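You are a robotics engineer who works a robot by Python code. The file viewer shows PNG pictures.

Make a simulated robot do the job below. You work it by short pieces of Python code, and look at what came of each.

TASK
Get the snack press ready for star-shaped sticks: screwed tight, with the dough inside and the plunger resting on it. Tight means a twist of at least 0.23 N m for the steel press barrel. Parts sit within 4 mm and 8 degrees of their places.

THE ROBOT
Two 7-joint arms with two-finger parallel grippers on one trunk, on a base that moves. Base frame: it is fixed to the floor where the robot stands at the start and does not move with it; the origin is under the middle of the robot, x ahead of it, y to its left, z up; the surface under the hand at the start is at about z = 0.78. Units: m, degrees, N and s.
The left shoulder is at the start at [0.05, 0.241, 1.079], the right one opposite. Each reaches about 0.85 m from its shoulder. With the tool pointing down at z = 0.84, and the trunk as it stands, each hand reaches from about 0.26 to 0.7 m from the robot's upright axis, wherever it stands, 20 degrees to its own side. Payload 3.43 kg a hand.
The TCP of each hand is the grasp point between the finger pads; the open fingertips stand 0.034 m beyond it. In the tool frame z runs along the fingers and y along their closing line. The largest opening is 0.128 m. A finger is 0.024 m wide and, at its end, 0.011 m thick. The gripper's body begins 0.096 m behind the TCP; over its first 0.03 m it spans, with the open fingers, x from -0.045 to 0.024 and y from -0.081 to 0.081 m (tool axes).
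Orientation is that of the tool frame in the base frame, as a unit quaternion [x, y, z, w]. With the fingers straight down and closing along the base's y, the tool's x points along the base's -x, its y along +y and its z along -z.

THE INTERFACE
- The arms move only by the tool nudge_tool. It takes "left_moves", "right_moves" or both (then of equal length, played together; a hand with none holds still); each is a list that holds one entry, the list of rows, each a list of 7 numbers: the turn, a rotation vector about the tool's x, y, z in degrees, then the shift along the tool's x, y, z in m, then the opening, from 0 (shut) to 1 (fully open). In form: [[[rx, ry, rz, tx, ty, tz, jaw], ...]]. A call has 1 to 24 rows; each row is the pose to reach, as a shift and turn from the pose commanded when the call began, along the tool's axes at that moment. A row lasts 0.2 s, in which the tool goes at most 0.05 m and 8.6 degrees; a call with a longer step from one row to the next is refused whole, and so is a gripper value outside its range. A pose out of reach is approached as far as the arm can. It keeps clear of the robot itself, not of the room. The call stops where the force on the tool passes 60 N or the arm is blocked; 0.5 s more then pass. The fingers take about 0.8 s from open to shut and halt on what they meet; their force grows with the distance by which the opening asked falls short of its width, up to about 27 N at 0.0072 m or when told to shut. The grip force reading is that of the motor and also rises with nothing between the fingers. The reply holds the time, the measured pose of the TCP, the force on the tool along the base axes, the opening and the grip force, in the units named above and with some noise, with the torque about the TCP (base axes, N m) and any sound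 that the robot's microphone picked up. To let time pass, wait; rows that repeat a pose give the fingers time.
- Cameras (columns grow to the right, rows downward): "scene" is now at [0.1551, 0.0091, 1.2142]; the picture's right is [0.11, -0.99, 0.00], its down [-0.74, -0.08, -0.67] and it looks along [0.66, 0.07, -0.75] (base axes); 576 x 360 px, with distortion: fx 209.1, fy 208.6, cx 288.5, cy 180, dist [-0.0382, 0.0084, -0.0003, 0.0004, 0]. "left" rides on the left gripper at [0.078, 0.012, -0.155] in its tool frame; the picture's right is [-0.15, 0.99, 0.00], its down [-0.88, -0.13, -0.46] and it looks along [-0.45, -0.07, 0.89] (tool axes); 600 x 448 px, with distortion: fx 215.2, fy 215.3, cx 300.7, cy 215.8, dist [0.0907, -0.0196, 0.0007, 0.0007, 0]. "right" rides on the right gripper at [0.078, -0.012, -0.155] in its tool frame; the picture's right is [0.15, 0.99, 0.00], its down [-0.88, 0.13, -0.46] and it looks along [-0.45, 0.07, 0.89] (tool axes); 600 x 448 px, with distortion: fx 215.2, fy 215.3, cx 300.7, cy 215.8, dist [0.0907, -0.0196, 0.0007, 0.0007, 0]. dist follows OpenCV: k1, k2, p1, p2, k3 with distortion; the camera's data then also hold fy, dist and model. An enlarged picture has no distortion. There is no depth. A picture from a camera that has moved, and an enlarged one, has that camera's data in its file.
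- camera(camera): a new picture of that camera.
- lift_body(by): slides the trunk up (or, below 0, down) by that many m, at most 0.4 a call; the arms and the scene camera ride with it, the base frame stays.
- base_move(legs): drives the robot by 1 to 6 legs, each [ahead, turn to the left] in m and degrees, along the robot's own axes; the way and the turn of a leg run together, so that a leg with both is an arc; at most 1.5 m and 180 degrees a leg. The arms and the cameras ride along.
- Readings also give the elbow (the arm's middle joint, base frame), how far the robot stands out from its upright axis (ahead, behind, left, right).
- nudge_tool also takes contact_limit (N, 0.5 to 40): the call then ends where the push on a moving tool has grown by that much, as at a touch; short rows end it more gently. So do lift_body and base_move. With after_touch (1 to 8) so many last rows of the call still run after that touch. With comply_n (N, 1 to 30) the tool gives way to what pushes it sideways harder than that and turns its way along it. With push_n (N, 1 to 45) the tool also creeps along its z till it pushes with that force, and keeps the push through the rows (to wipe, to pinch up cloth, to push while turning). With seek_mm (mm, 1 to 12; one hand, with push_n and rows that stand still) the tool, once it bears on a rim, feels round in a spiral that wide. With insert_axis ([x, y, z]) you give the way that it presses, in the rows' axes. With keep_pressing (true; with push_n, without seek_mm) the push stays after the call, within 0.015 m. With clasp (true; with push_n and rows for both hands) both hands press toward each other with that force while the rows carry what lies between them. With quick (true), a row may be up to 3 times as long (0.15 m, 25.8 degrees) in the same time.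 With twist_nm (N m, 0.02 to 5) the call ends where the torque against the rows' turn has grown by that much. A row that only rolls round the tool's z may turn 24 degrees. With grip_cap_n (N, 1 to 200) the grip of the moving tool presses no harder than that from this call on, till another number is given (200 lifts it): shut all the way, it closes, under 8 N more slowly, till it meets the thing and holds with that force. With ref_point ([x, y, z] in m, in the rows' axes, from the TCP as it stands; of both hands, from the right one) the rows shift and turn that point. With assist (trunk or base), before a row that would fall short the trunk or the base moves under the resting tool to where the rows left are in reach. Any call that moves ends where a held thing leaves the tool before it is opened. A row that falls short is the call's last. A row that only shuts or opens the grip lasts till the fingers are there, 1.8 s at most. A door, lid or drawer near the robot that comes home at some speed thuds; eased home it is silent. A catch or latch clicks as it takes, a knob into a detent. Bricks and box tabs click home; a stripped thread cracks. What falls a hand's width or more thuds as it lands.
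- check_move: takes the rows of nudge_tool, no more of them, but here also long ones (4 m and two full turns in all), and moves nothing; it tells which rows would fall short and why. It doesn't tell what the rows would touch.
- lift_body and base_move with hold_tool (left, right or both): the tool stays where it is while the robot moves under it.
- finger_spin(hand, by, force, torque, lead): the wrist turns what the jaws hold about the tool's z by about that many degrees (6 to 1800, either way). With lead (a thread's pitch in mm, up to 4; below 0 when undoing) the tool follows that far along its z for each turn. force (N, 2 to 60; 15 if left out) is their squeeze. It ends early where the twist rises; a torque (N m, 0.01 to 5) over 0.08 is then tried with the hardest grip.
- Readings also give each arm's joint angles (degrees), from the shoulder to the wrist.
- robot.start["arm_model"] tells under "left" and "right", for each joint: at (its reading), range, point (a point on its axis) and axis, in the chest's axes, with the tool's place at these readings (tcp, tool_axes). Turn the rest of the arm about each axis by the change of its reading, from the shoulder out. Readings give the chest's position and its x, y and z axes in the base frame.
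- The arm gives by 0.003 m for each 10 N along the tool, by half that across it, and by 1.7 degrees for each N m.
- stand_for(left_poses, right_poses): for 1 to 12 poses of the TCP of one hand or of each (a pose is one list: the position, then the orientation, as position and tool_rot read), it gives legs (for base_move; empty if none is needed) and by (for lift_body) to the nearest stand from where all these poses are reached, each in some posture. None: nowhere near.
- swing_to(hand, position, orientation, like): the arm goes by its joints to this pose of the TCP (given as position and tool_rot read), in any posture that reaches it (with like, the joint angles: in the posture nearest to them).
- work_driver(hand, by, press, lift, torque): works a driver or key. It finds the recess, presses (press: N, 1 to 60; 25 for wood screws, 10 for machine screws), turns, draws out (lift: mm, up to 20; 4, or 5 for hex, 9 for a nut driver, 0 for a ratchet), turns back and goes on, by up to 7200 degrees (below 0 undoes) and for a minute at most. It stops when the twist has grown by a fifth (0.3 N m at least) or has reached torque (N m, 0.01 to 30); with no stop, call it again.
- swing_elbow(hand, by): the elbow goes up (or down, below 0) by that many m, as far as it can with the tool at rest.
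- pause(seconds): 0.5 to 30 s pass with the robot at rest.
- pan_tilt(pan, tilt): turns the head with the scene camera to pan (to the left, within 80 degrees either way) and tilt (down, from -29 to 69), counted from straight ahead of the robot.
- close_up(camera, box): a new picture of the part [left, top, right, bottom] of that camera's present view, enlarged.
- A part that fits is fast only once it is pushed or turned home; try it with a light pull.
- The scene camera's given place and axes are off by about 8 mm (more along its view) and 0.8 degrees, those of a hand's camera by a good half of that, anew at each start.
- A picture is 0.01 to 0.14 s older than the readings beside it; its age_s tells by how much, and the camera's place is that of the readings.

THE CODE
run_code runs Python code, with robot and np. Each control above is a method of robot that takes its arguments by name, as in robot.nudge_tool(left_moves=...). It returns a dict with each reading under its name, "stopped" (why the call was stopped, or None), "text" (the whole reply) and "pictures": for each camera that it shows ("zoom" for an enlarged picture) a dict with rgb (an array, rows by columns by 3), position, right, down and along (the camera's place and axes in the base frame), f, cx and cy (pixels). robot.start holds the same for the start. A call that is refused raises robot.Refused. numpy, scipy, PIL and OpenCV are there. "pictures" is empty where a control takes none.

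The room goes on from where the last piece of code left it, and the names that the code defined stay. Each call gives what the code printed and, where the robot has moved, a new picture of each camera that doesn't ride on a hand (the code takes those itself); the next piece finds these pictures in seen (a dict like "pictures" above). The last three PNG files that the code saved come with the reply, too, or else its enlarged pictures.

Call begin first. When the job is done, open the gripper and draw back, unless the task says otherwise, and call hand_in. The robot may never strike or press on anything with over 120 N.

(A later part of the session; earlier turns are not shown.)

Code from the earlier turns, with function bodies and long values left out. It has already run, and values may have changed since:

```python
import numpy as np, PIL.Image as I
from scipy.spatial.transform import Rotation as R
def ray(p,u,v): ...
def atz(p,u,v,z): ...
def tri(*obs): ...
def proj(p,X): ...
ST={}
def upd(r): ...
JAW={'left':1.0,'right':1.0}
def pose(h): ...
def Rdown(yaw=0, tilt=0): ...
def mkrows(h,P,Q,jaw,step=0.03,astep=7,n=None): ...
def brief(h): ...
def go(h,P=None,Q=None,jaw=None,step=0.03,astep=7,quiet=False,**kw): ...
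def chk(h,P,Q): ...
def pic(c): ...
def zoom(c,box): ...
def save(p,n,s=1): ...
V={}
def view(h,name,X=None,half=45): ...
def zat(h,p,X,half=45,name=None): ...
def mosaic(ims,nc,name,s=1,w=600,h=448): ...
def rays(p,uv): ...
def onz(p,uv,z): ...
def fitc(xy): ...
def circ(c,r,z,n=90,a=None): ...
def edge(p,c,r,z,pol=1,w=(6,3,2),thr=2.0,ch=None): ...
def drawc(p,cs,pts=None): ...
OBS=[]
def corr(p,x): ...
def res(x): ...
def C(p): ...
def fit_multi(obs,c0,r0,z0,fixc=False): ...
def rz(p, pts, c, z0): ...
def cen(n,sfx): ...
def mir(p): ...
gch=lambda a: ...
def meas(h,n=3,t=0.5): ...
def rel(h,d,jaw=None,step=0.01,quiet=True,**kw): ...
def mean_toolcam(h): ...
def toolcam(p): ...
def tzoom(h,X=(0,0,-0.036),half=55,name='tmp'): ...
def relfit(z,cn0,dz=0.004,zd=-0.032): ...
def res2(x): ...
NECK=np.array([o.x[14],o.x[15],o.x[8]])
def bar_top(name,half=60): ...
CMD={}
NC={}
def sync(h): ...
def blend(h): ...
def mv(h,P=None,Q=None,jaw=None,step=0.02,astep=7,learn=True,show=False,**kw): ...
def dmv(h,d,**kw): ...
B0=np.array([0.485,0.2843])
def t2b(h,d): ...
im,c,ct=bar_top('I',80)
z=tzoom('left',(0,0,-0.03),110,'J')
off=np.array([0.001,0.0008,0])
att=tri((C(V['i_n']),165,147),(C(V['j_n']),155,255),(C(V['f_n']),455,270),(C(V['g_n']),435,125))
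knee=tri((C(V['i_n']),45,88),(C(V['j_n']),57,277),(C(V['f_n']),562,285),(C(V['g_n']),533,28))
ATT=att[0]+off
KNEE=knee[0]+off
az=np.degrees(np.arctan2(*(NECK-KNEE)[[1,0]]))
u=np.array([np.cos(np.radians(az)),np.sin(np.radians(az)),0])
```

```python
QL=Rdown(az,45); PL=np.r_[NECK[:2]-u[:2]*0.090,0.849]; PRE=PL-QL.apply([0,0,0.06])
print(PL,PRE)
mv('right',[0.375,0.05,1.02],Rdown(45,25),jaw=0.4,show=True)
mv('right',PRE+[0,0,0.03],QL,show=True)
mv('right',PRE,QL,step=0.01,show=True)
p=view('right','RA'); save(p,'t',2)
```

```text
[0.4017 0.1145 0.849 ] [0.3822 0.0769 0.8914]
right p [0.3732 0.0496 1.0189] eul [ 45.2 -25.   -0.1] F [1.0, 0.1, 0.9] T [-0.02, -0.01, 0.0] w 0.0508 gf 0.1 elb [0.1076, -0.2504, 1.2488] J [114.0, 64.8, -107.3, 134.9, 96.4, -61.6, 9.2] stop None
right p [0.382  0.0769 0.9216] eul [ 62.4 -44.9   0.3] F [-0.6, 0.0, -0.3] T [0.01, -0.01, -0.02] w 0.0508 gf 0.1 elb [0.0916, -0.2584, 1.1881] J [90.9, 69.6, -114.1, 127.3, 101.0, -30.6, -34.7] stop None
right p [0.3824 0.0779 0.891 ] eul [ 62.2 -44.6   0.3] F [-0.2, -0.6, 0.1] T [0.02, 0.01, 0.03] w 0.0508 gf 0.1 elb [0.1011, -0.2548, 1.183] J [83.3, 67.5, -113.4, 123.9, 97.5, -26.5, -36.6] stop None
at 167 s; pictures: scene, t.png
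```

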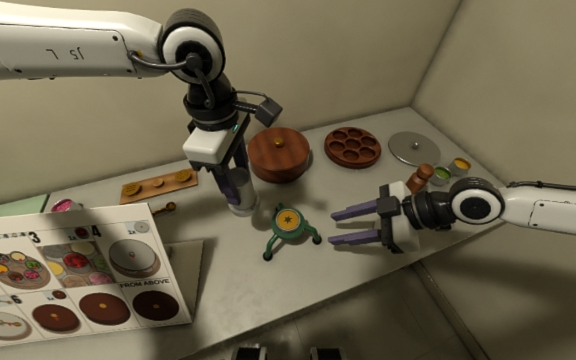

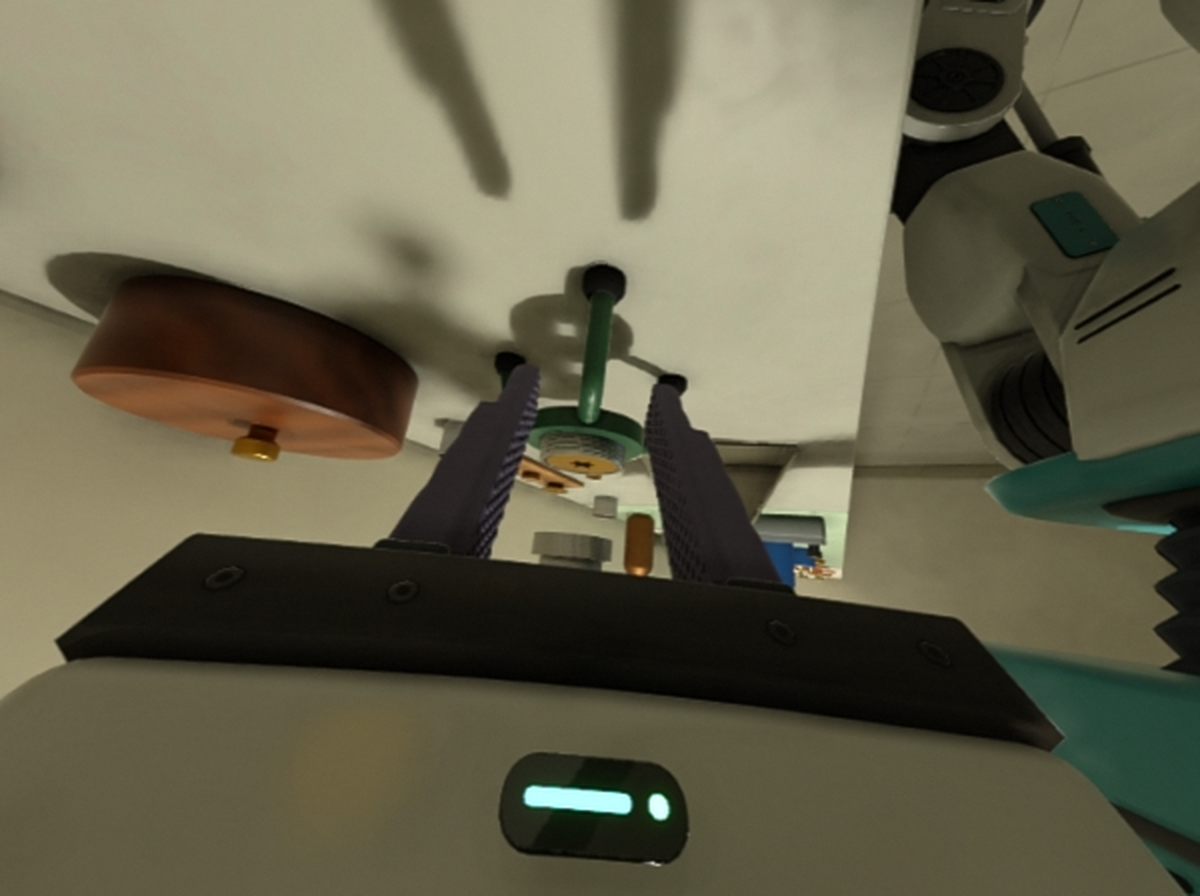

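```python
mv('left',[NECK[0],NECK[1],1.005],Rdown(150),step=0.008,show=True)
mv('left',[NECK[0],NECK[1],0.995],Rdown(235),show=True)
for z in(0.988,0.982,0.977,0.974): mv('left',[NECK[0],NECK[1],z],Rdown(235),step=0.004); print(CMD['left'][0],pose('left')[0],ST['left_wrist_force'])
def three(name):
    zl=tzoom('left',(0,0,-0.085),55,name+'L')
    p=view('right',name+'R'); zr=zat('right',p,NECK+[0,0,0.002],42,name+'R_z')
    s=pic('scene'); uu,vv=proj(s,NECK+[0,0,0.01])[0]; zs=zoom('scene',[uu-40,vv-25,uu+40,vv+25]); V[name+'S']=zs
    save(zl,'l',1.6); save(zr['rgb'][::-1,::-1],'r',1.6); save(zs,'s',1.6)
three('K')
```

```text
left p [0.4429 0.193  1.0047] eul [150.5  -0.1  -0.1] F [0.0, -0.9, -6.1] T [0.02, -0.04, -0.01] w 0.0544 gf 27.3 elb [0.4613, 0.485, 1.3076] J [110.6, 12.1, -106.1, 99.4, -71.3, 76.1, 67.5] stop None
left p [0.4437 0.1943 0.9956] eul [-124.8    0.1   -0.2] F [-0.6, 0.2, -5.5] T [0.01, 0.0, 0.01] w 0.0544 gf 27.1 elb [0.4464, 0.4693, 1.3419] J [117.8, 8.8, -115.8, 99.7, -64.0, 67.0, 149.3] stop None
[0.4432 0.1944 0.988 ] [0.4435 0.1946 0.9881] [-0.5, 1.0, -5.7]
[0.4433 0.1944 0.9818] [0.4439 0.1944 0.9804] [-0.6, 1.1, -6.6]
[0.4433 0.1945 0.9771] [0.444  0.195  0.9781] [0.3, 0.4, -5.9]
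[0.4432 0.1944 0.9738] [0.4434 0.1941 0.9723] [-0.6, 0.1, -5.3]
at 177 s; pictures: scene, l.png, r.png, s.png
```

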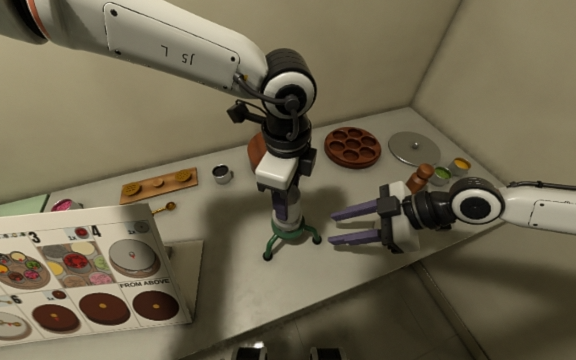

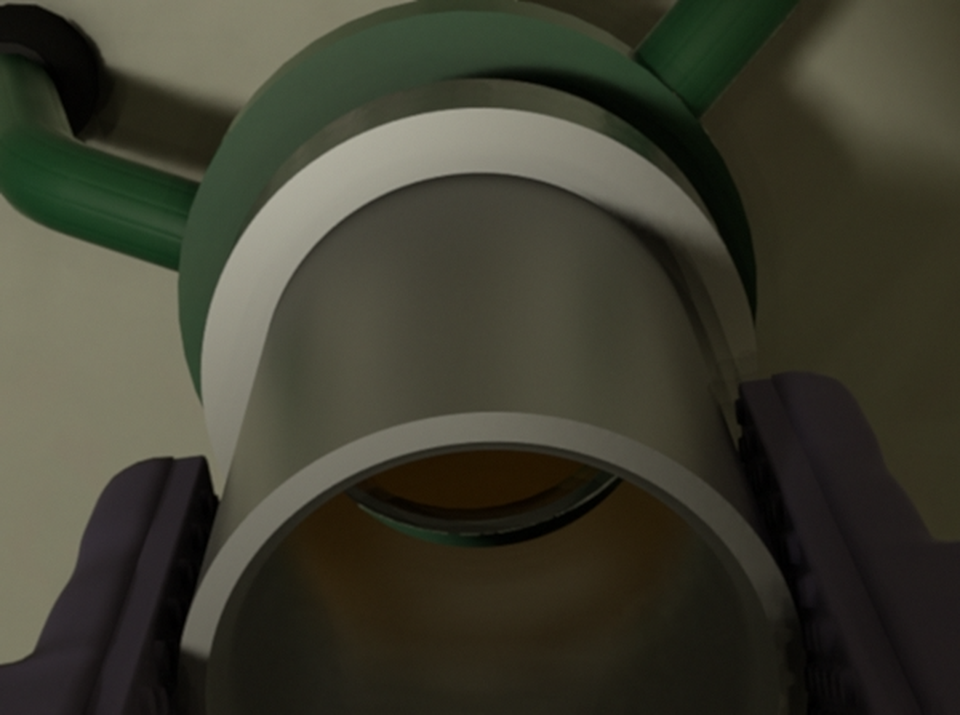

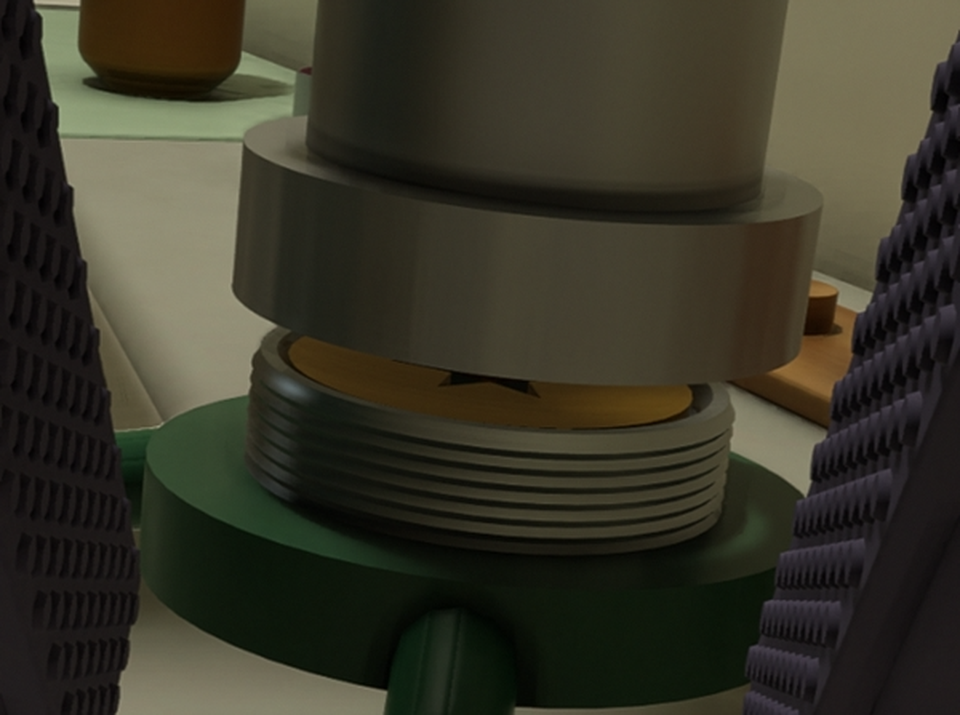

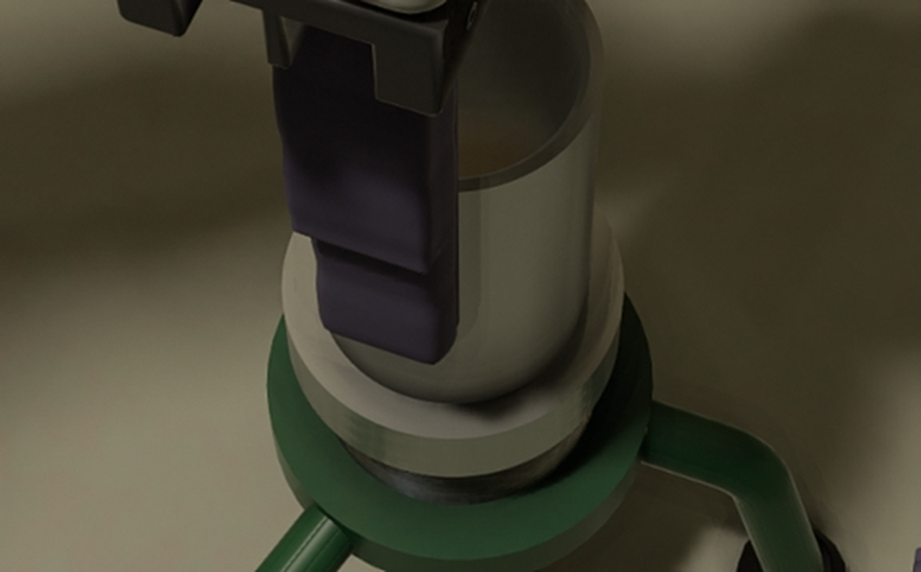

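```python
def azi(p,u,v):
    o,d=ray(p,u,v); return np.arctan2(d[1],d[0])
zr=V['KR_z']; H,W=zr['rgb'].shape[:2]
fl=lambda x,y:(W-1-(x+0.5)/1.6+0.5,H-1-(y+0.5)/1.6+0.5)
a=[azi(zr,*fl(*q)) for q in[(239,200),(812,270),(250,410),(728,460),(144,520)]]
dist=np.linalg.norm(NECK[:2]-zr['position'][:2]); print(dist,'r collar',dist*np.sin((a[0]-a[1])/2),'r neck',dist*np.sin((a[2]-a[3])/2),'collar-neck lateral (left +)',dist*((a[0]+a[1])-(a[2]+a[3]))/2,np.degrees(a[2]+a[3])/2)
zs=V['KS']; f=lambda x,y:((x+.5)/1.6-.5,(y+.5)/1.6-.5)
def sfit(p,pts,z): return fitc(onz(p,[f(*q) for q in pts],z)[:,:2])
print('scene collar top',sfit(zs,[(282,290),(300,360),(350,410),(440,438),(540,420),(600,365),(624,290)],0.900))
print('scene green top',sfit(zs,[(267,385),(285,455),(350,515),(460,543),(570,515),(635,450),(652,380)],0.8613))
t=C(V['KL_z'])
ptsc,cc,rc=edge(t,*sfit(t,[(203,370),(270,190),(480,108),(680,185),(757,350)],0.9018),0.9018,0,(3,2,2)); print('collar',cc,rc,len(ptsc))
ptsg,cg,rg=edge(t,*sfit(t,[(179,290),(250,100),(460,12),(680,95),(757,290)],0.8613),0.8613,0,(3,2,2),1.0,lambda a:a[...,1]*2-a[...,0]*2); print('green',cg,rg,len(ptsg))
print(sfit(t,[(203,370),(270,190),(480,108),(680,185),(757,350)],0.9018),sfit(t,[(179,290),(250,100),(460,12),(680,95),(757,290)],0.8613))
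c=fitc(onz(C(V['g_n']),OBS[1][2],NECK[2])[:,:2])[0]
print('green top',rz(C(V['g_n']),[(110,245),(295,421),(485,245),(293,67)],c,0.87))
save(drawc(t,[],np.vstack([ptsc,ptsg])),'t',1.6)
```

```text
0.29900325660748683 r collar 0.03515278568896379 r neck 0.030124465919864844 collar-neck lateral (left +) -0.0015781840019660446 64.31794017290316
scene collar top (array([0.4369, 0.1979]), np.float64(0.03518059464602813))
scene green top (array([0.438 , 0.1963]), np.float64(0.042254180532999265))
collar [0.4446 0.1936] 0.034338997237759156 62
green [0.4422 0.1926] 0.04137657223775878 69
(array([0.4449, 0.1935]), np.float64(0.034240720498083)) (array([0.4429, 0.1931]), np.float64(0.04130663006721651))
green top (array([0.0413, 0.8612]), np.float64(0.00027026171882500033))
at 177 s; pictures: t.png
```

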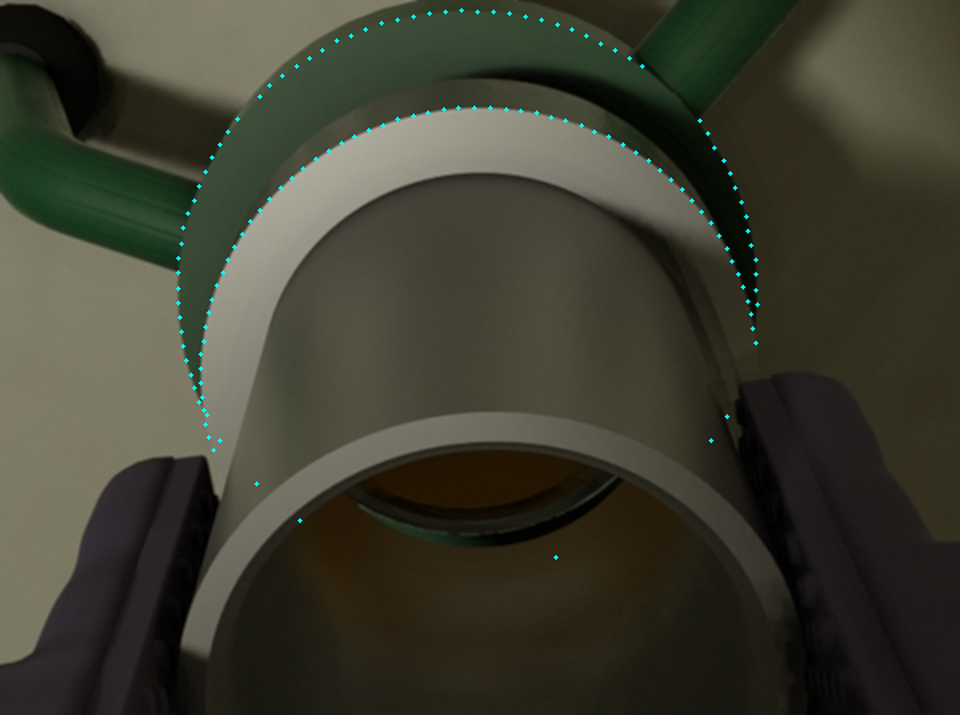

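```python
dmv('left',[-0.0021,-0.0007,-0.002],learn=False)
def offs(name):
    t=C(tzoom('left',(0,0,-0.085),55,name)); zc=CMD['left'][0][2]-0.0738
    c0=fitc(onz(t,ptsc,zc)[:,:2])
    p1,cc,rc=edge(t,*c0,zc,0,(3,2,2))
    p2,cg,rg=edge(t,cc,0.0413,0.8613,0,(12,5,3,2),1.0,lambda a:a[...,1]*2-a[...,0]*2)
    print('collar',cc,round(rc,5),len(p1),'green',cg,round(rg,5),len(p2),'off mm',(cc-cg)*1000)
    return cc-cg,drawc(t,[],np.vstack([p1,p2]))
d,im=offs('L')
if np.linalg.norm(d)>0.0006 and np.linalg.norm(d)<0.002:
    dmv('left',[-d[0],-d[1],0],learn=False); d,im=offs('L')
print(meas('left',2))
r=dmv('left',[0,0,-0.016],step=0.001,contact_limit=3,learn=False); print(meas('left',2),CMD['left'][0])
three('M')
```

```text
collar [0.4413 0.1946] 0.0347 64 green [0.4419 0.1946] 0.04148 56 off mm [-0.6548  0.0326]
collar [0.4431 0.193 ] 0.03473 61 green [0.4427 0.1932] 0.04149 58 off mm [ 0.4272 -0.2593]
(array([0.4402, 0.1931, 0.9717]), array([-0.155, -0.03 , -5.66 ]), array([0., 0., 0.]))
left p [0.4423 0.1938 0.9601] eul [-124.9    0.3    0.2] F [1.3, 2.8, -4.9] T [-0.01, 0.19, 0.04] w 0.0544 gf 26.9 elb [0.4496, 0.4595, 1.3278] J [115.6, 7.0, -119.4, 100.4, -66.9, 62.4, 151.0] stop stopped in row 12 (left hand): the force on the tool changed by as much as was asked; the commanded pose now lies on the row's line, as far along as the tool got
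(array([0.4423, 0.1938, 0.9601]), array([ 0.265,  1.69 , -4.62 ]), array([0., 0., 0.])) [0.4418 0.1936 0.9601]
at 186 s; pictures: scene, l.png, r.png, s.png
```

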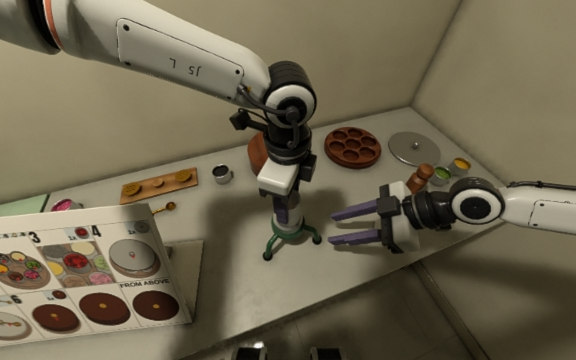

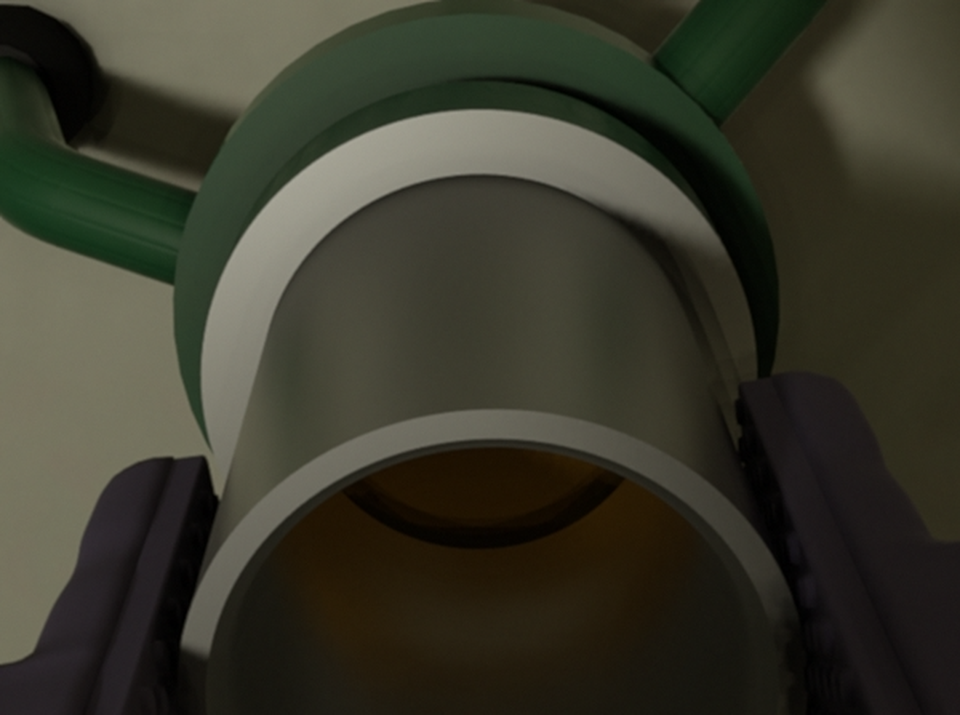

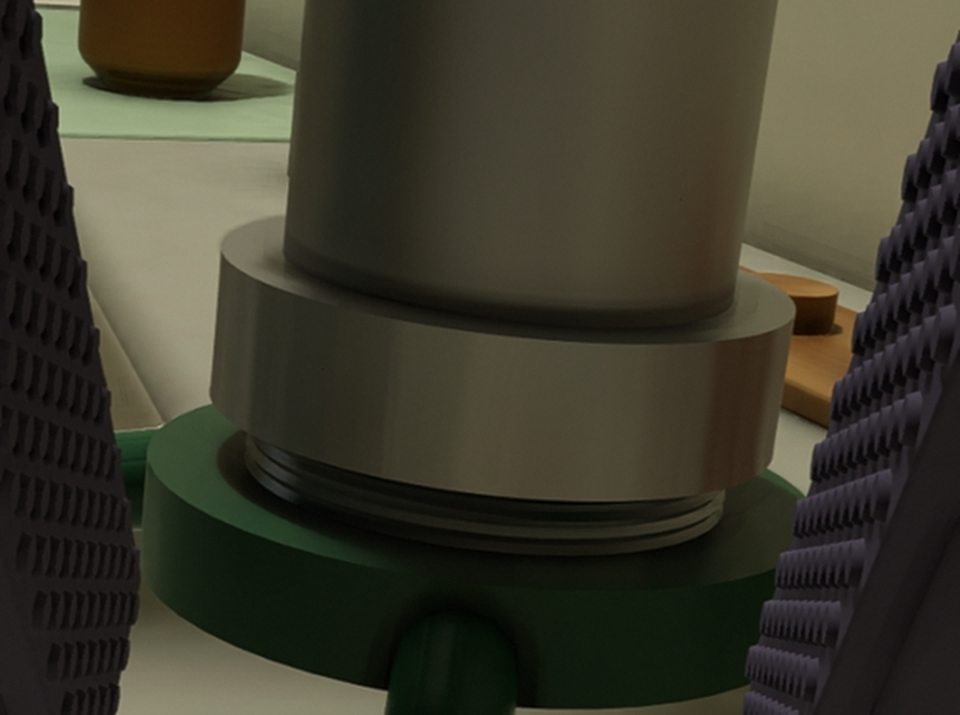

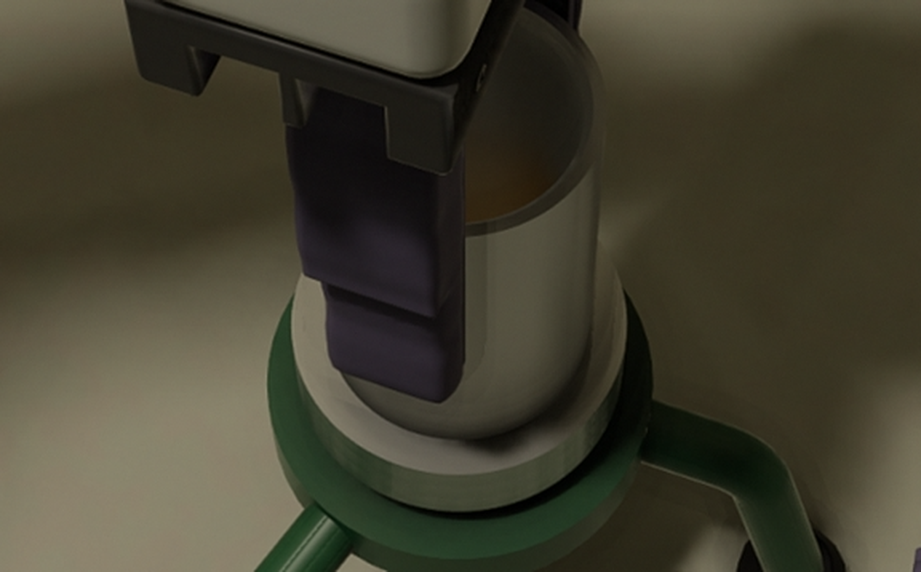

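```python
dmv('left',[0,0.0003,0],learn=False); print(meas('left',2),ST['left_torque'])
for i in range(4):
    dmv('left',[0,0,-0.0007],learn=False); m=meas('left',2); print(m[:2],ST['left_torque'])
    if m[1][2]>-1: break
mv('right',PL-QL.apply([0,0,0.02]),QL,step=0.008,show=True)
mv('right',PL,QL,step=0.004,contact_limit=5,show=True)
p=view('right','RB'); z=zat('right',p,KNEE+[0,0,0.01],75,'RB_z'); save(z['rgb'][::-1,::-1],'r',1.6)
s=pic('scene'); uu,vv=proj(s,KNEE)[0]; save(zoom('scene',[uu-60,vv-38,uu+60,vv+38]),'s',1.6)
```

```text
(array([0.4423, 0.1938, 0.9601]), array([ 0.425,  2.005, -4.645]), array([0., 0., 0.])) [0.04, -0.01, -0.02]
(array([0.4423, 0.1938, 0.9601]), array([ 0.425,  2.01 , -4.62 ])) [0.06, 0.04, -0.02]
(array([0.4423, 0.1938, 0.9601]), array([ 0.07 ,  0.435, -3.355])) [0.05, 0.05, 0.04]
(array([0.4423, 0.1938, 0.9601]), array([ 0.015, -0.01 , -0.17 ])) [0.03, -0.04, 0.05]
right p [0.3944 0.1028 0.8631] eul [ 62.1 -44.8   0.4] F [-0.4, 0.7, -0.9] T [0.01, 0.0, -0.02] w 0.0508 gf 0.1 elb [0.1381, -0.2429, 1.1662] J [80.0, 60.1, -114.7, 120.3, 88.9, -21.8, -28.1] stop None
right p [0.402  0.1129 0.8488] eul [ 62.1 -44.8   0.4] F [0.3, -0.2, -0.2] T [0.02, 0.04, 0.02] w 0.0508 gf 0.2 elb [0.1569, -0.2369, 1.157] J [78.0, 56.5, -114.7, 118.1, 84.1, -20.1, -23.4] stop None
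at 194 s; pictures: scene, r.png, s.png
```

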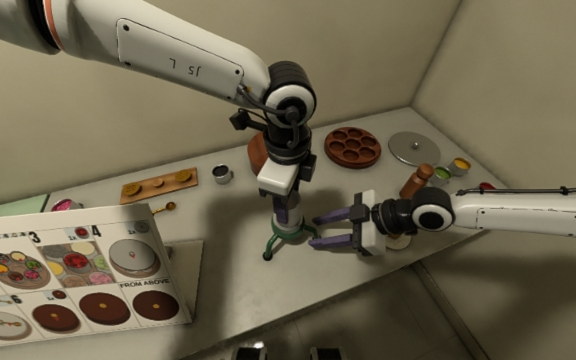

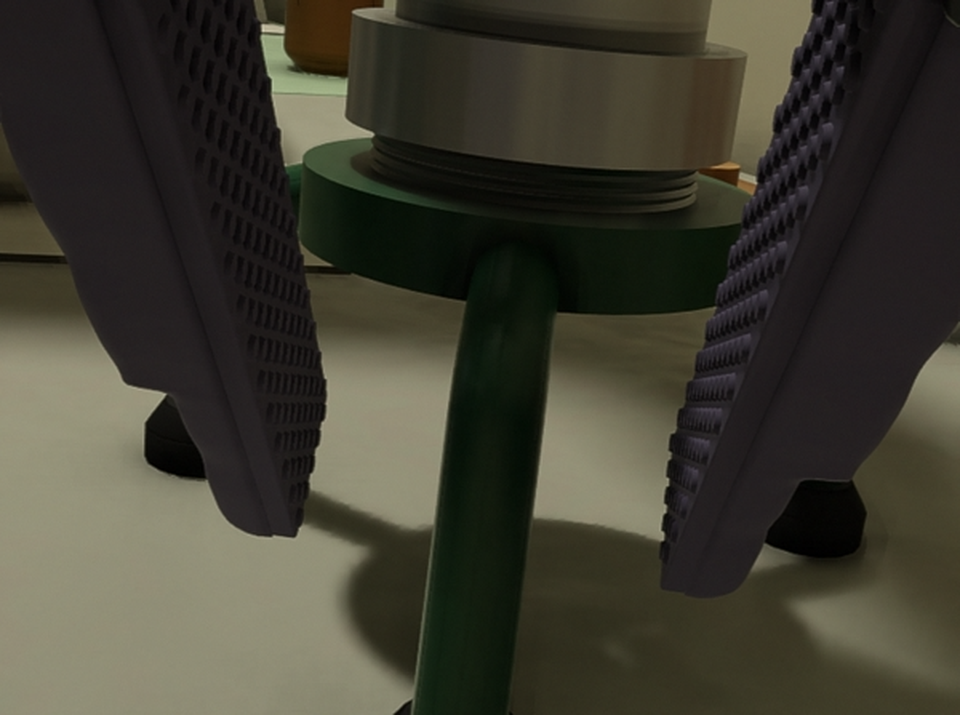

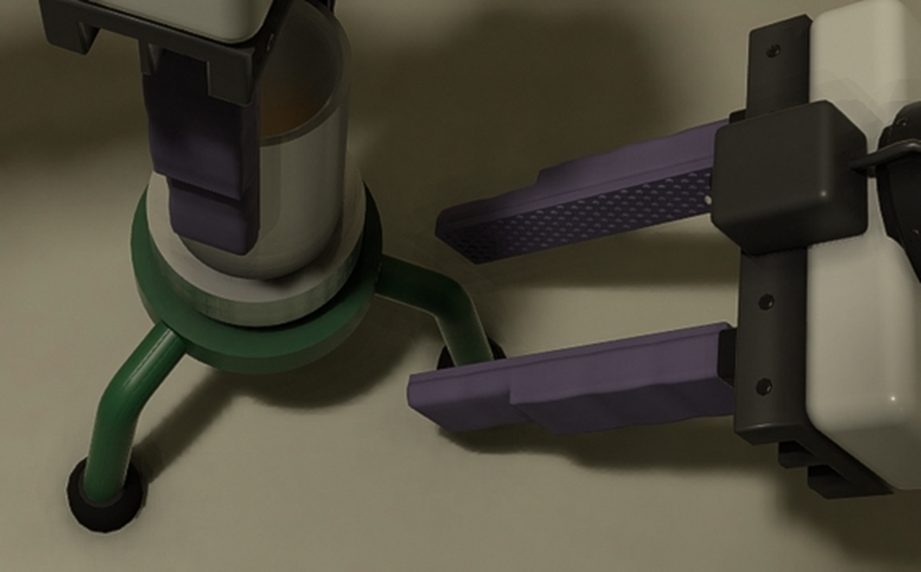

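```python
mv('right',jaw=0.0,grip_cap_n=20,learn=False); upd(robot.pause(seconds=0.8)); brief('right'); brief('left')
TURN=0
def turn(deg,lead=0.002,per=6,twist=0.15,dxy=(0,0),**kw):
    global TURN
    n=int(np.ceil(abs(deg)/per)); P,Q=CMD['left']; j0=ST['left_joint angles'][6]; q0=pose('left')[1]
    dt=Q.inv().apply([dxy[0],dxy[1],0])
    rows=[[0,0,deg*(i+1)/n,dt[0]*(i+1)/n,dt[1]*(i+1)/n,lead*deg/360*(i+1)/n,JAW['left']] for i in range(n)]
    if twist: kw['twist_nm']=twist
    r=upd(robot.nudge_tool(left_moves=[rows],**kw))
    done=deg
    if r['stopped']:
        done=(q0.inv()*pose('left')[1]).as_rotvec(degrees=True)[2]; print('STOP',r['stopped'])
    f=done/deg
    CMD['left']=(P+Q.apply([dt[0]*f,dt[1]*f,lead*done/360]),Q*R.from_rotvec([0,0,done],degrees=True)); TURN+=done
    for l in r['text'].split('\n'):
        if any(w in l for w in('sound','heard','click','thud','crack','short')): print('  >>',l)
    T=[];
    for i in range(3):
        r2=upd(robot.pause(seconds=0.5)); T.append([*r2['left_torque'],*r2['right_torque']])
    print('turn',round(TURN,1),'p',r2['left_position'],'J7',r2['left_joint angles'][6],'FL',r2['left_mean force'],'T',np.mean(T,0).round(2),'end T',r['left_torque'],'FR',r2['right_mean force'])
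    return r
for i in range(3):
    r=turn(30)
    if r['stopped']: break
z=zat('right',view('right','RB'),KNEE+[0,0,0.03],60,'RB_z'); save(z['rgb'][::-1,::-1],'r',1.6)
```

```text
right p [0.4019 0.1127 0.8489] eul [ 62.8 -44.6  -0.1] F [-0.6, -0.2, -0.1] T [-0.18, -0.08, 0.02] w 0.0139 gf 16.0 elb [0.1559, -0.2359, 1.1556] J [78.0, 56.5, -114.7, 118.2, 83.6, -20.3, -23.2] stop None
left p [0.4423 0.1938 0.9601] eul [-124.9    0.3    0.2] F [-0.2, -0.3, 0.3] T [0.04, 0.05, 0.02] w 0.0544 gf 27.4 elb [0.4496, 0.4595, 1.3278] J [115.6, 7.0, -119.4, 100.4, -66.9, 62.4, 151.0] stop None
turn 30 p [0.4422, 0.1939, 0.9599] J7 122.4 FL [-0.18, 0.5, 0.11] T [-0.   -0.02 -0.04 -0.1  -0.09  0.09] end T [-0.01, 0.01, 0.09] FR [-0.96, 0.4, -0.41]
turn 60 p [0.4422, 0.194, 0.9597] J7 93.7 FL [-0.17, 0.87, 0.07] T [-0.02 -0.09 -0.   -0.14 -0.1   0.09] end T [0.07, 0.05, 0.06] FR [-1.17, 0.75, 0.1]
turn 90 p [0.4423, 0.1942, 0.9596] J7 64.0 FL [-0.03, 1.97, 0.74] T [-0.01  0.02  0.04 -0.17 -0.08  0.05] end T [0.0, 0.01, 0.04] FR [-1.17, -0.09, -0.3]
at 207 s; pictures: scene, r.png
```

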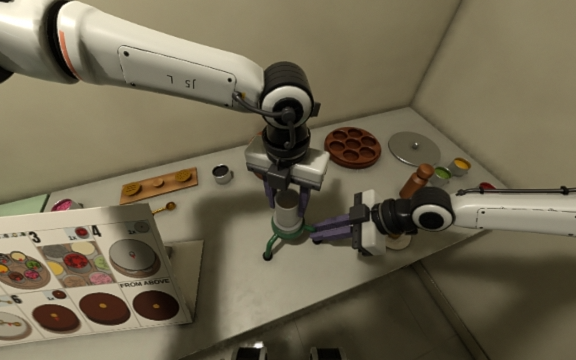

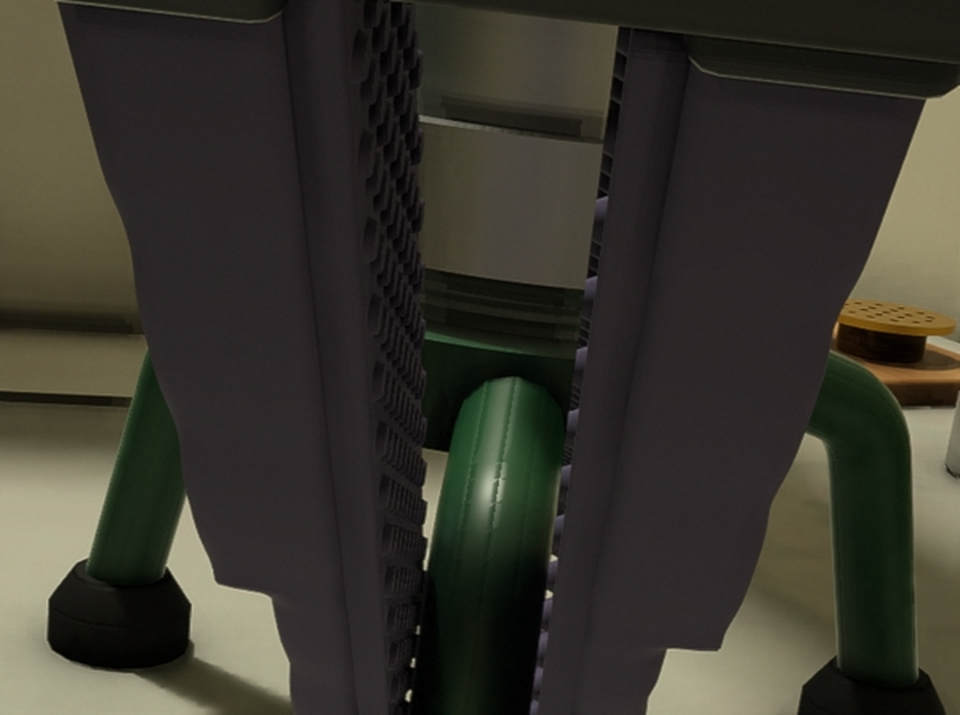

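```python
def relief():
    F=np.array(ST['left_mean force']); return np.clip(F[:2]*0.00012,-0.0004,0.0004)
for i in range(5):
    r=turn(44,dxy=relief())
    if r['stopped']: break
z=zat('right',view('right','RB'),KNEE+[0,0,0.03],60,'RB_z'); save(z['rgb'][::-1,::-1],'r',1.6)
```

```text
turn 134 p [0.441, 0.1949, 0.9606] J7 20.8 FL [0.34, 1.56, 0.38] T [-0.23  0.09 -0.02 -0.19 -0.08  0.07] end T [-0.3, 0.01, 0.01] FR [-1.11, -0.16, -0.1]
turn 178 p [0.4412, 0.1949, 0.9604] J7 -22.9 FL [1.36, -0.52, 0.07] T [ 0.07  0.26 -0.01 -0.11 -0.06  0.12] end T [0.1, 0.28, 0.06] FR [-1.65, 0.29, -0.21]
turn 222 p [0.4413, 0.1947, 0.9601] J7 -66.8 FL [1.7, -0.32, 0.54] T [ 0.08  0.26 -0.01 -0.19 -0.06  0.04] end T [0.09, 0.27, 0.05] FR [-1.45, 0.18, -0.25]
turn 266 p [0.4424, 0.1936, 0.9591] J7 -110.5 FL [1.65, -0.4, 0.25] T [ 0.09  0.27 -0.01 -0.16 -0.09  0.08] end T [0.11, 0.25, 0.06] FR [-1.69, 0.06, -0.12]
turn 310 p [0.4422, 0.1935, 0.9588] J7 -154.2 FL [1.49, -1.01, 0.22] T [ 0.08  0.28 -0.05 -0.16 -0.07  0.07] end T [0.09, 0.28, 0.09] FR [-1.06, 0.25, -0.07]
at 224 s; pictures: scene, r.png
```

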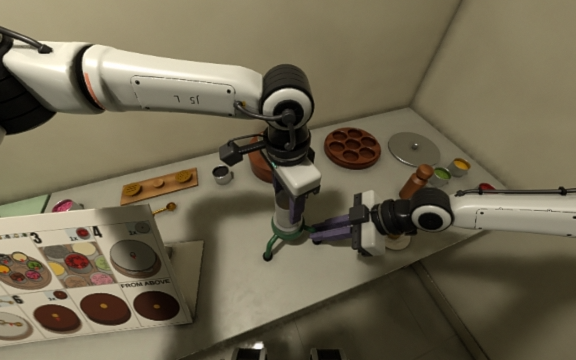

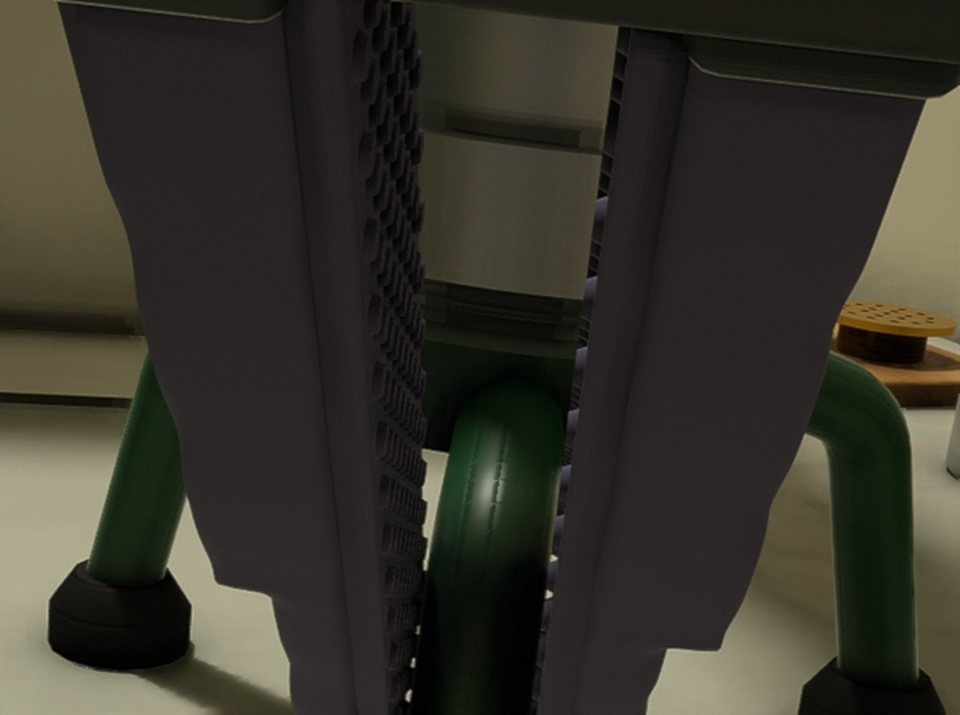

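```python
def rewind(deg=-305):
    mv('left',jaw=0.068/0.128,learn=False)
    n=int(np.ceil(abs(deg)/15)); P,Q=CMD['left']
    r=upd(robot.nudge_tool(left_moves=[[[0,0,deg*(i+1)/n,0,0,0,JAW['left']] for i in range(n)]]))
    CMD['left']=(P,Q*R.from_rotvec([0,0,deg],degrees=True)); brief('left')
    return r
rewind()
BAR=np.array([0.4422,0.194,0.9588+0.0085])
im,c,ct=bar_top('N',80)
print(CMD['left'][0])
save(im,'t',1.3)
```

```text
left p [0.4424 0.1948 0.9561] eul [-129.8    0.3    0.1] F [0.1, 0.0, 0.1] T [-0.01, 0.02, -0.03] w 0.0683 gf 0.1 elb [0.4595, 0.4717, 1.3142] J [111.3, 9.0, -115.9, 100.4, -71.8, 65.5, 147.9] stop None
N world [0.4426 0.1937] 0.02561 64 tool [ 0.0007 -0.0011] 0.0111 by radius [-0.0026 -0.0008] 0.0167
[0.4424 0.1943 0.9563]
at 230 s; pictures: scene, t.png
```

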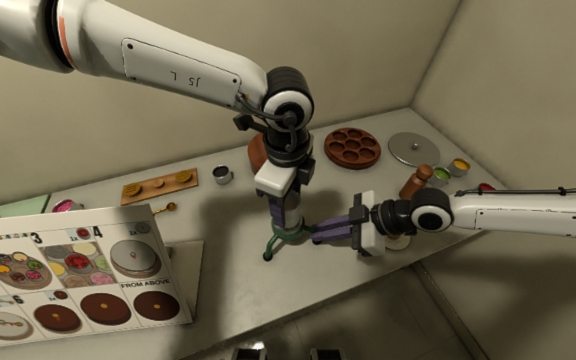

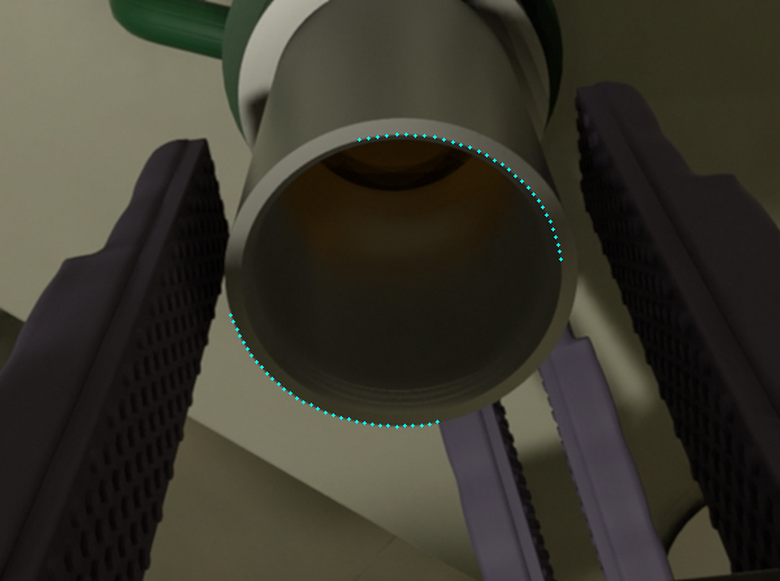

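```python
t=toolcam(V['N_b']); c,r=fitc(onz(t,np.array([(243,272),(402,134),(561,272),(402,409)])/1.3,0.0105)[:,:2]); print(c,r)
dmv('left',[0,0,0.001],learn=False)
mv('left',jaw=0.0,learn=False); print(meas('left',2)); brief('left')
for i in range(7):
    r=turn(44,per=4,dxy=relief(),twist=0.14)
    if r['stopped']: break
z=zat('right',view('right','RB'),KNEE+[0,0,0.03],60,'RB_z'); save(z['rgb'][::-1,::-1],'r',1.6)
```

```text
[-0.0004 -0.    ] 0.02415148298370769
(array([0.4421, 0.1939, 0.9579]), array([-0.33,  0.59,  0.23]), array([0., 0., 0.]))
left p [0.4421 0.1939 0.9579] eul [-130.1    0.     0. ] F [-0.4, 0.6, 0.2] T [-0.03, 0.16, -0.03] w 0.0548 gf 26.9 elb [0.4595, 0.4717, 1.3142] J [111.3, 9.0, -115.8, 100.3, -71.6, 65.8, 147.5] stop None
turn 354 p [0.4423, 0.1935, 0.9576] J7 104.7 FL [0.02, 0.21, 0.53] T [ 0.09 -0.08  0.01 -0.19 -0.1   0.08] end T [0.26, -0.06, 0.06] FR [-0.85, -0.09, 0.2]
turn 398 p [0.4428, 0.194, 0.9572] J7 61.7 FL [0.12, 0.3, -0.37] T [-0.12  0.07  0.02 -0.14 -0.09  0.06] end T [-0.02, -0.05, 0.06] FR [-1.03, -0.1, 0.05]
turn 442 p [0.4426, 0.1941, 0.957] J7 17.8 FL [-1.31, -2.77, 0.18] T [-0.02  0.01  0.02 -0.08 -0.06  0.11] end T [-0.02, 0.1, 0.03] FR [-0.89, 1.23, 0.53]
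turn 486 p [0.4413, 0.1935, 0.9568] J7 -25.9 FL [-2.72, 0.18, 0.12] T [-0.01 -0.    0.01 -0.15 -0.12  0.  ] end T [-0.01, -0.02, 0.03] FR [-0.04, -0.37, -0.03]
turn 530 p [0.4412, 0.1937, 0.9566] J7 -69.2 FL [0.0, -0.09, -0.31] T [-0.   -0.03 -0.01 -0.11 -0.07  0.1 ] end T [-0.02, 0.03, 0.01] FR [-0.82, 0.11, -0.09]
turn 574 p [0.4426, 0.1941, 0.9562] J7 -112.9 FL [-0.87, 0.76, -2.43] T [-0.03  0.01 -0.02 -0.08 -0.07  0.1 ] end T [-0.02, -0.02, -0.01] FR [-0.97, -0.72, 0.0]
turn 618 p [0.4426, 0.1929, 0.955] J7 -157.3 FL [0.02, 2.65, -1.93] T [ 0.01 -0.01  0.05 -0.01 -0.02  0.06] end T [0.04, 0.08, 0.06] FR [-0.23, -2.68, 0.01]
at 263 s; pictures: scene, r.png
```

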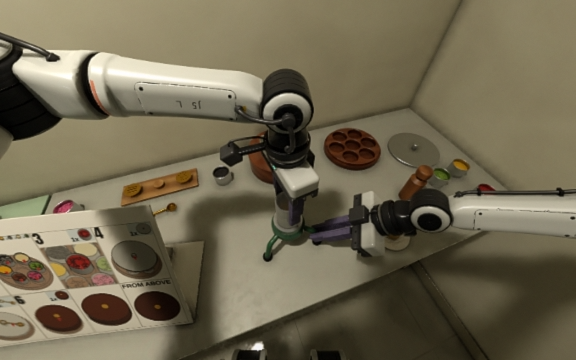

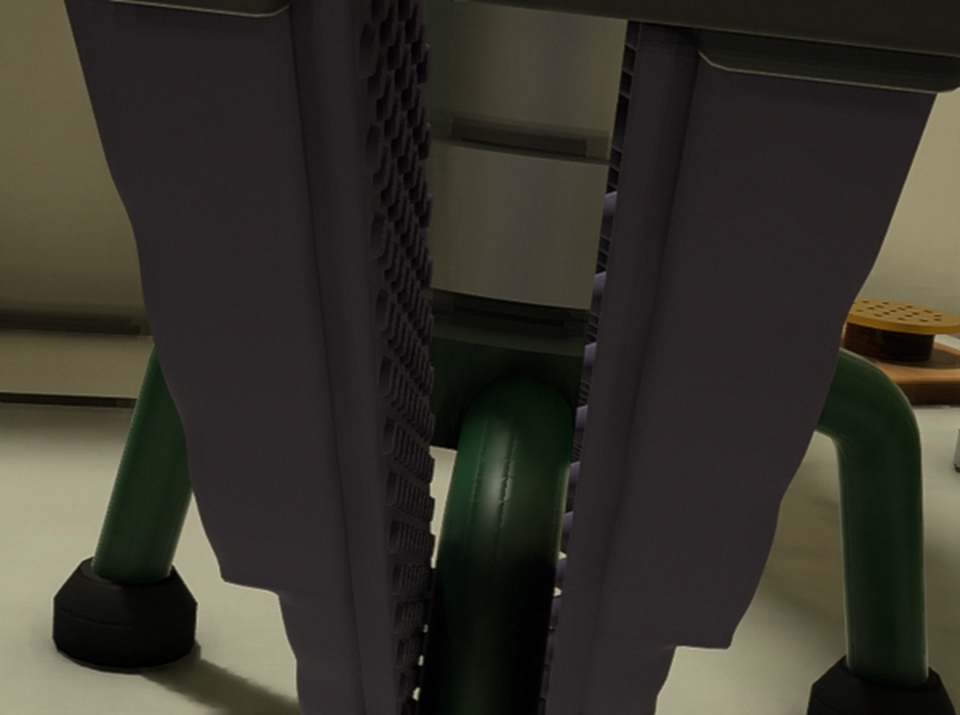

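```python
rewind()
mv('left',[0.4423,0.1938,0.9555],Rdown(230),learn=False)
mv('left',jaw=0.0,learn=False); print(meas('left',2)); brief('left')
for i in range(7):
    r=turn(44,per=3,dxy=relief(),twist=0.14)
    if r['stopped']: break
z=zat('right',view('right','RB'),KNEE+[0,0,0.03],60,'RB_z'); save(z['rgb'][::-1,::-1],'r',1.6)
```

```text
left p [0.4426 0.1936 0.9564] eul [-132.8    0.     0.3] F [0.0, 0.3, -0.1] T [0.02, 0.0, 0.01] w 0.0679 gf 0.2 elb [0.465, 0.4725, 1.3064] J [110.0, 9.5, -114.5, 100.4, -73.1, 66.8, 145.4] stop None
(array([0.4425, 0.1937, 0.9563]), array([-0.11 ,  0.375,  0.14 ]), array([0., 0., 0.]))
left p [0.4425 0.1937 0.9563] eul [-130.1    0.1    0.2] F [-0.2, 0.8, 0.1] T [-0.02, -0.01, 0.01] w 0.0543 gf 27.1 elb [0.4626, 0.4704, 1.3049] J [110.1, 9.4, -114.6, 100.3, -72.8, 66.7, 148.0] stop None
turn 662 p [0.4424, 0.1939, 0.956] J7 105.1 FL [0.1, 0.34, 0.3] T [-0.03  0.    0.04 -0.11 -0.08  0.1 ] end T [0.01, 0.03, 0.04] FR [-0.85, -0.55, -0.43]
turn 706 p [0.4423, 0.1943, 0.9557] J7 61.9 FL [-0.52, 0.3, 0.27] T [ 0.03 -0.01 -0.01 -0.07 -0.07  0.1 ] end T [0.13, 0.04, 0.05] FR [-0.74, -0.72, -0.2]
turn 750 p [0.4425, 0.1944, 0.9554] J7 18.2 FL [-0.35, 3.17, 0.62] T [-0.02 -0.01  0.05 -0.14 -0.07  0.03] end T [-0.05, -0.02, 0.03] FR [-0.73, -0.88, -0.24]
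turn 794 p [0.4427, 0.1943, 0.9552] J7 -25.6 FL [-0.17, 0.2, -0.06] T [ 0.02 -0.02  0.02 -0.15 -0.08  0.04] end T [-0.07, 0.0, 0.01] FR [-1.05, -0.7, -0.34]
turn 838 p [0.442, 0.1941, 0.9555] J7 -69.6 FL [-0.61, 0.22, -3.24] T [-0.02 -0.01  0.02 -0.1  -0.07  0.03] end T [0.01, -0.08, 0.04] FR [-1.43, -0.64, 0.19]
turn 882 p [0.4421, 0.1939, 0.9552] J7 -113.0 FL [3.03, -1.07, -2.39] T [-0.01 -0.03  0.03 -0.12 -0.14  0.02] end T [-0.02, -0.02, 0.04] FR [-0.95, -0.67, -0.11]
turn 926 p [0.442, 0.1938, 0.955] J7 -157.0 FL [-1.22, 0.31, -2.87] T [-0.03 -0.01 -0.02 -0.07 -0.09  0.05] end T [0.0, -0.03, 0.05] FR [-0.57, -0.44, 0.08]
at 307 s; pictures: scene, r.png
```

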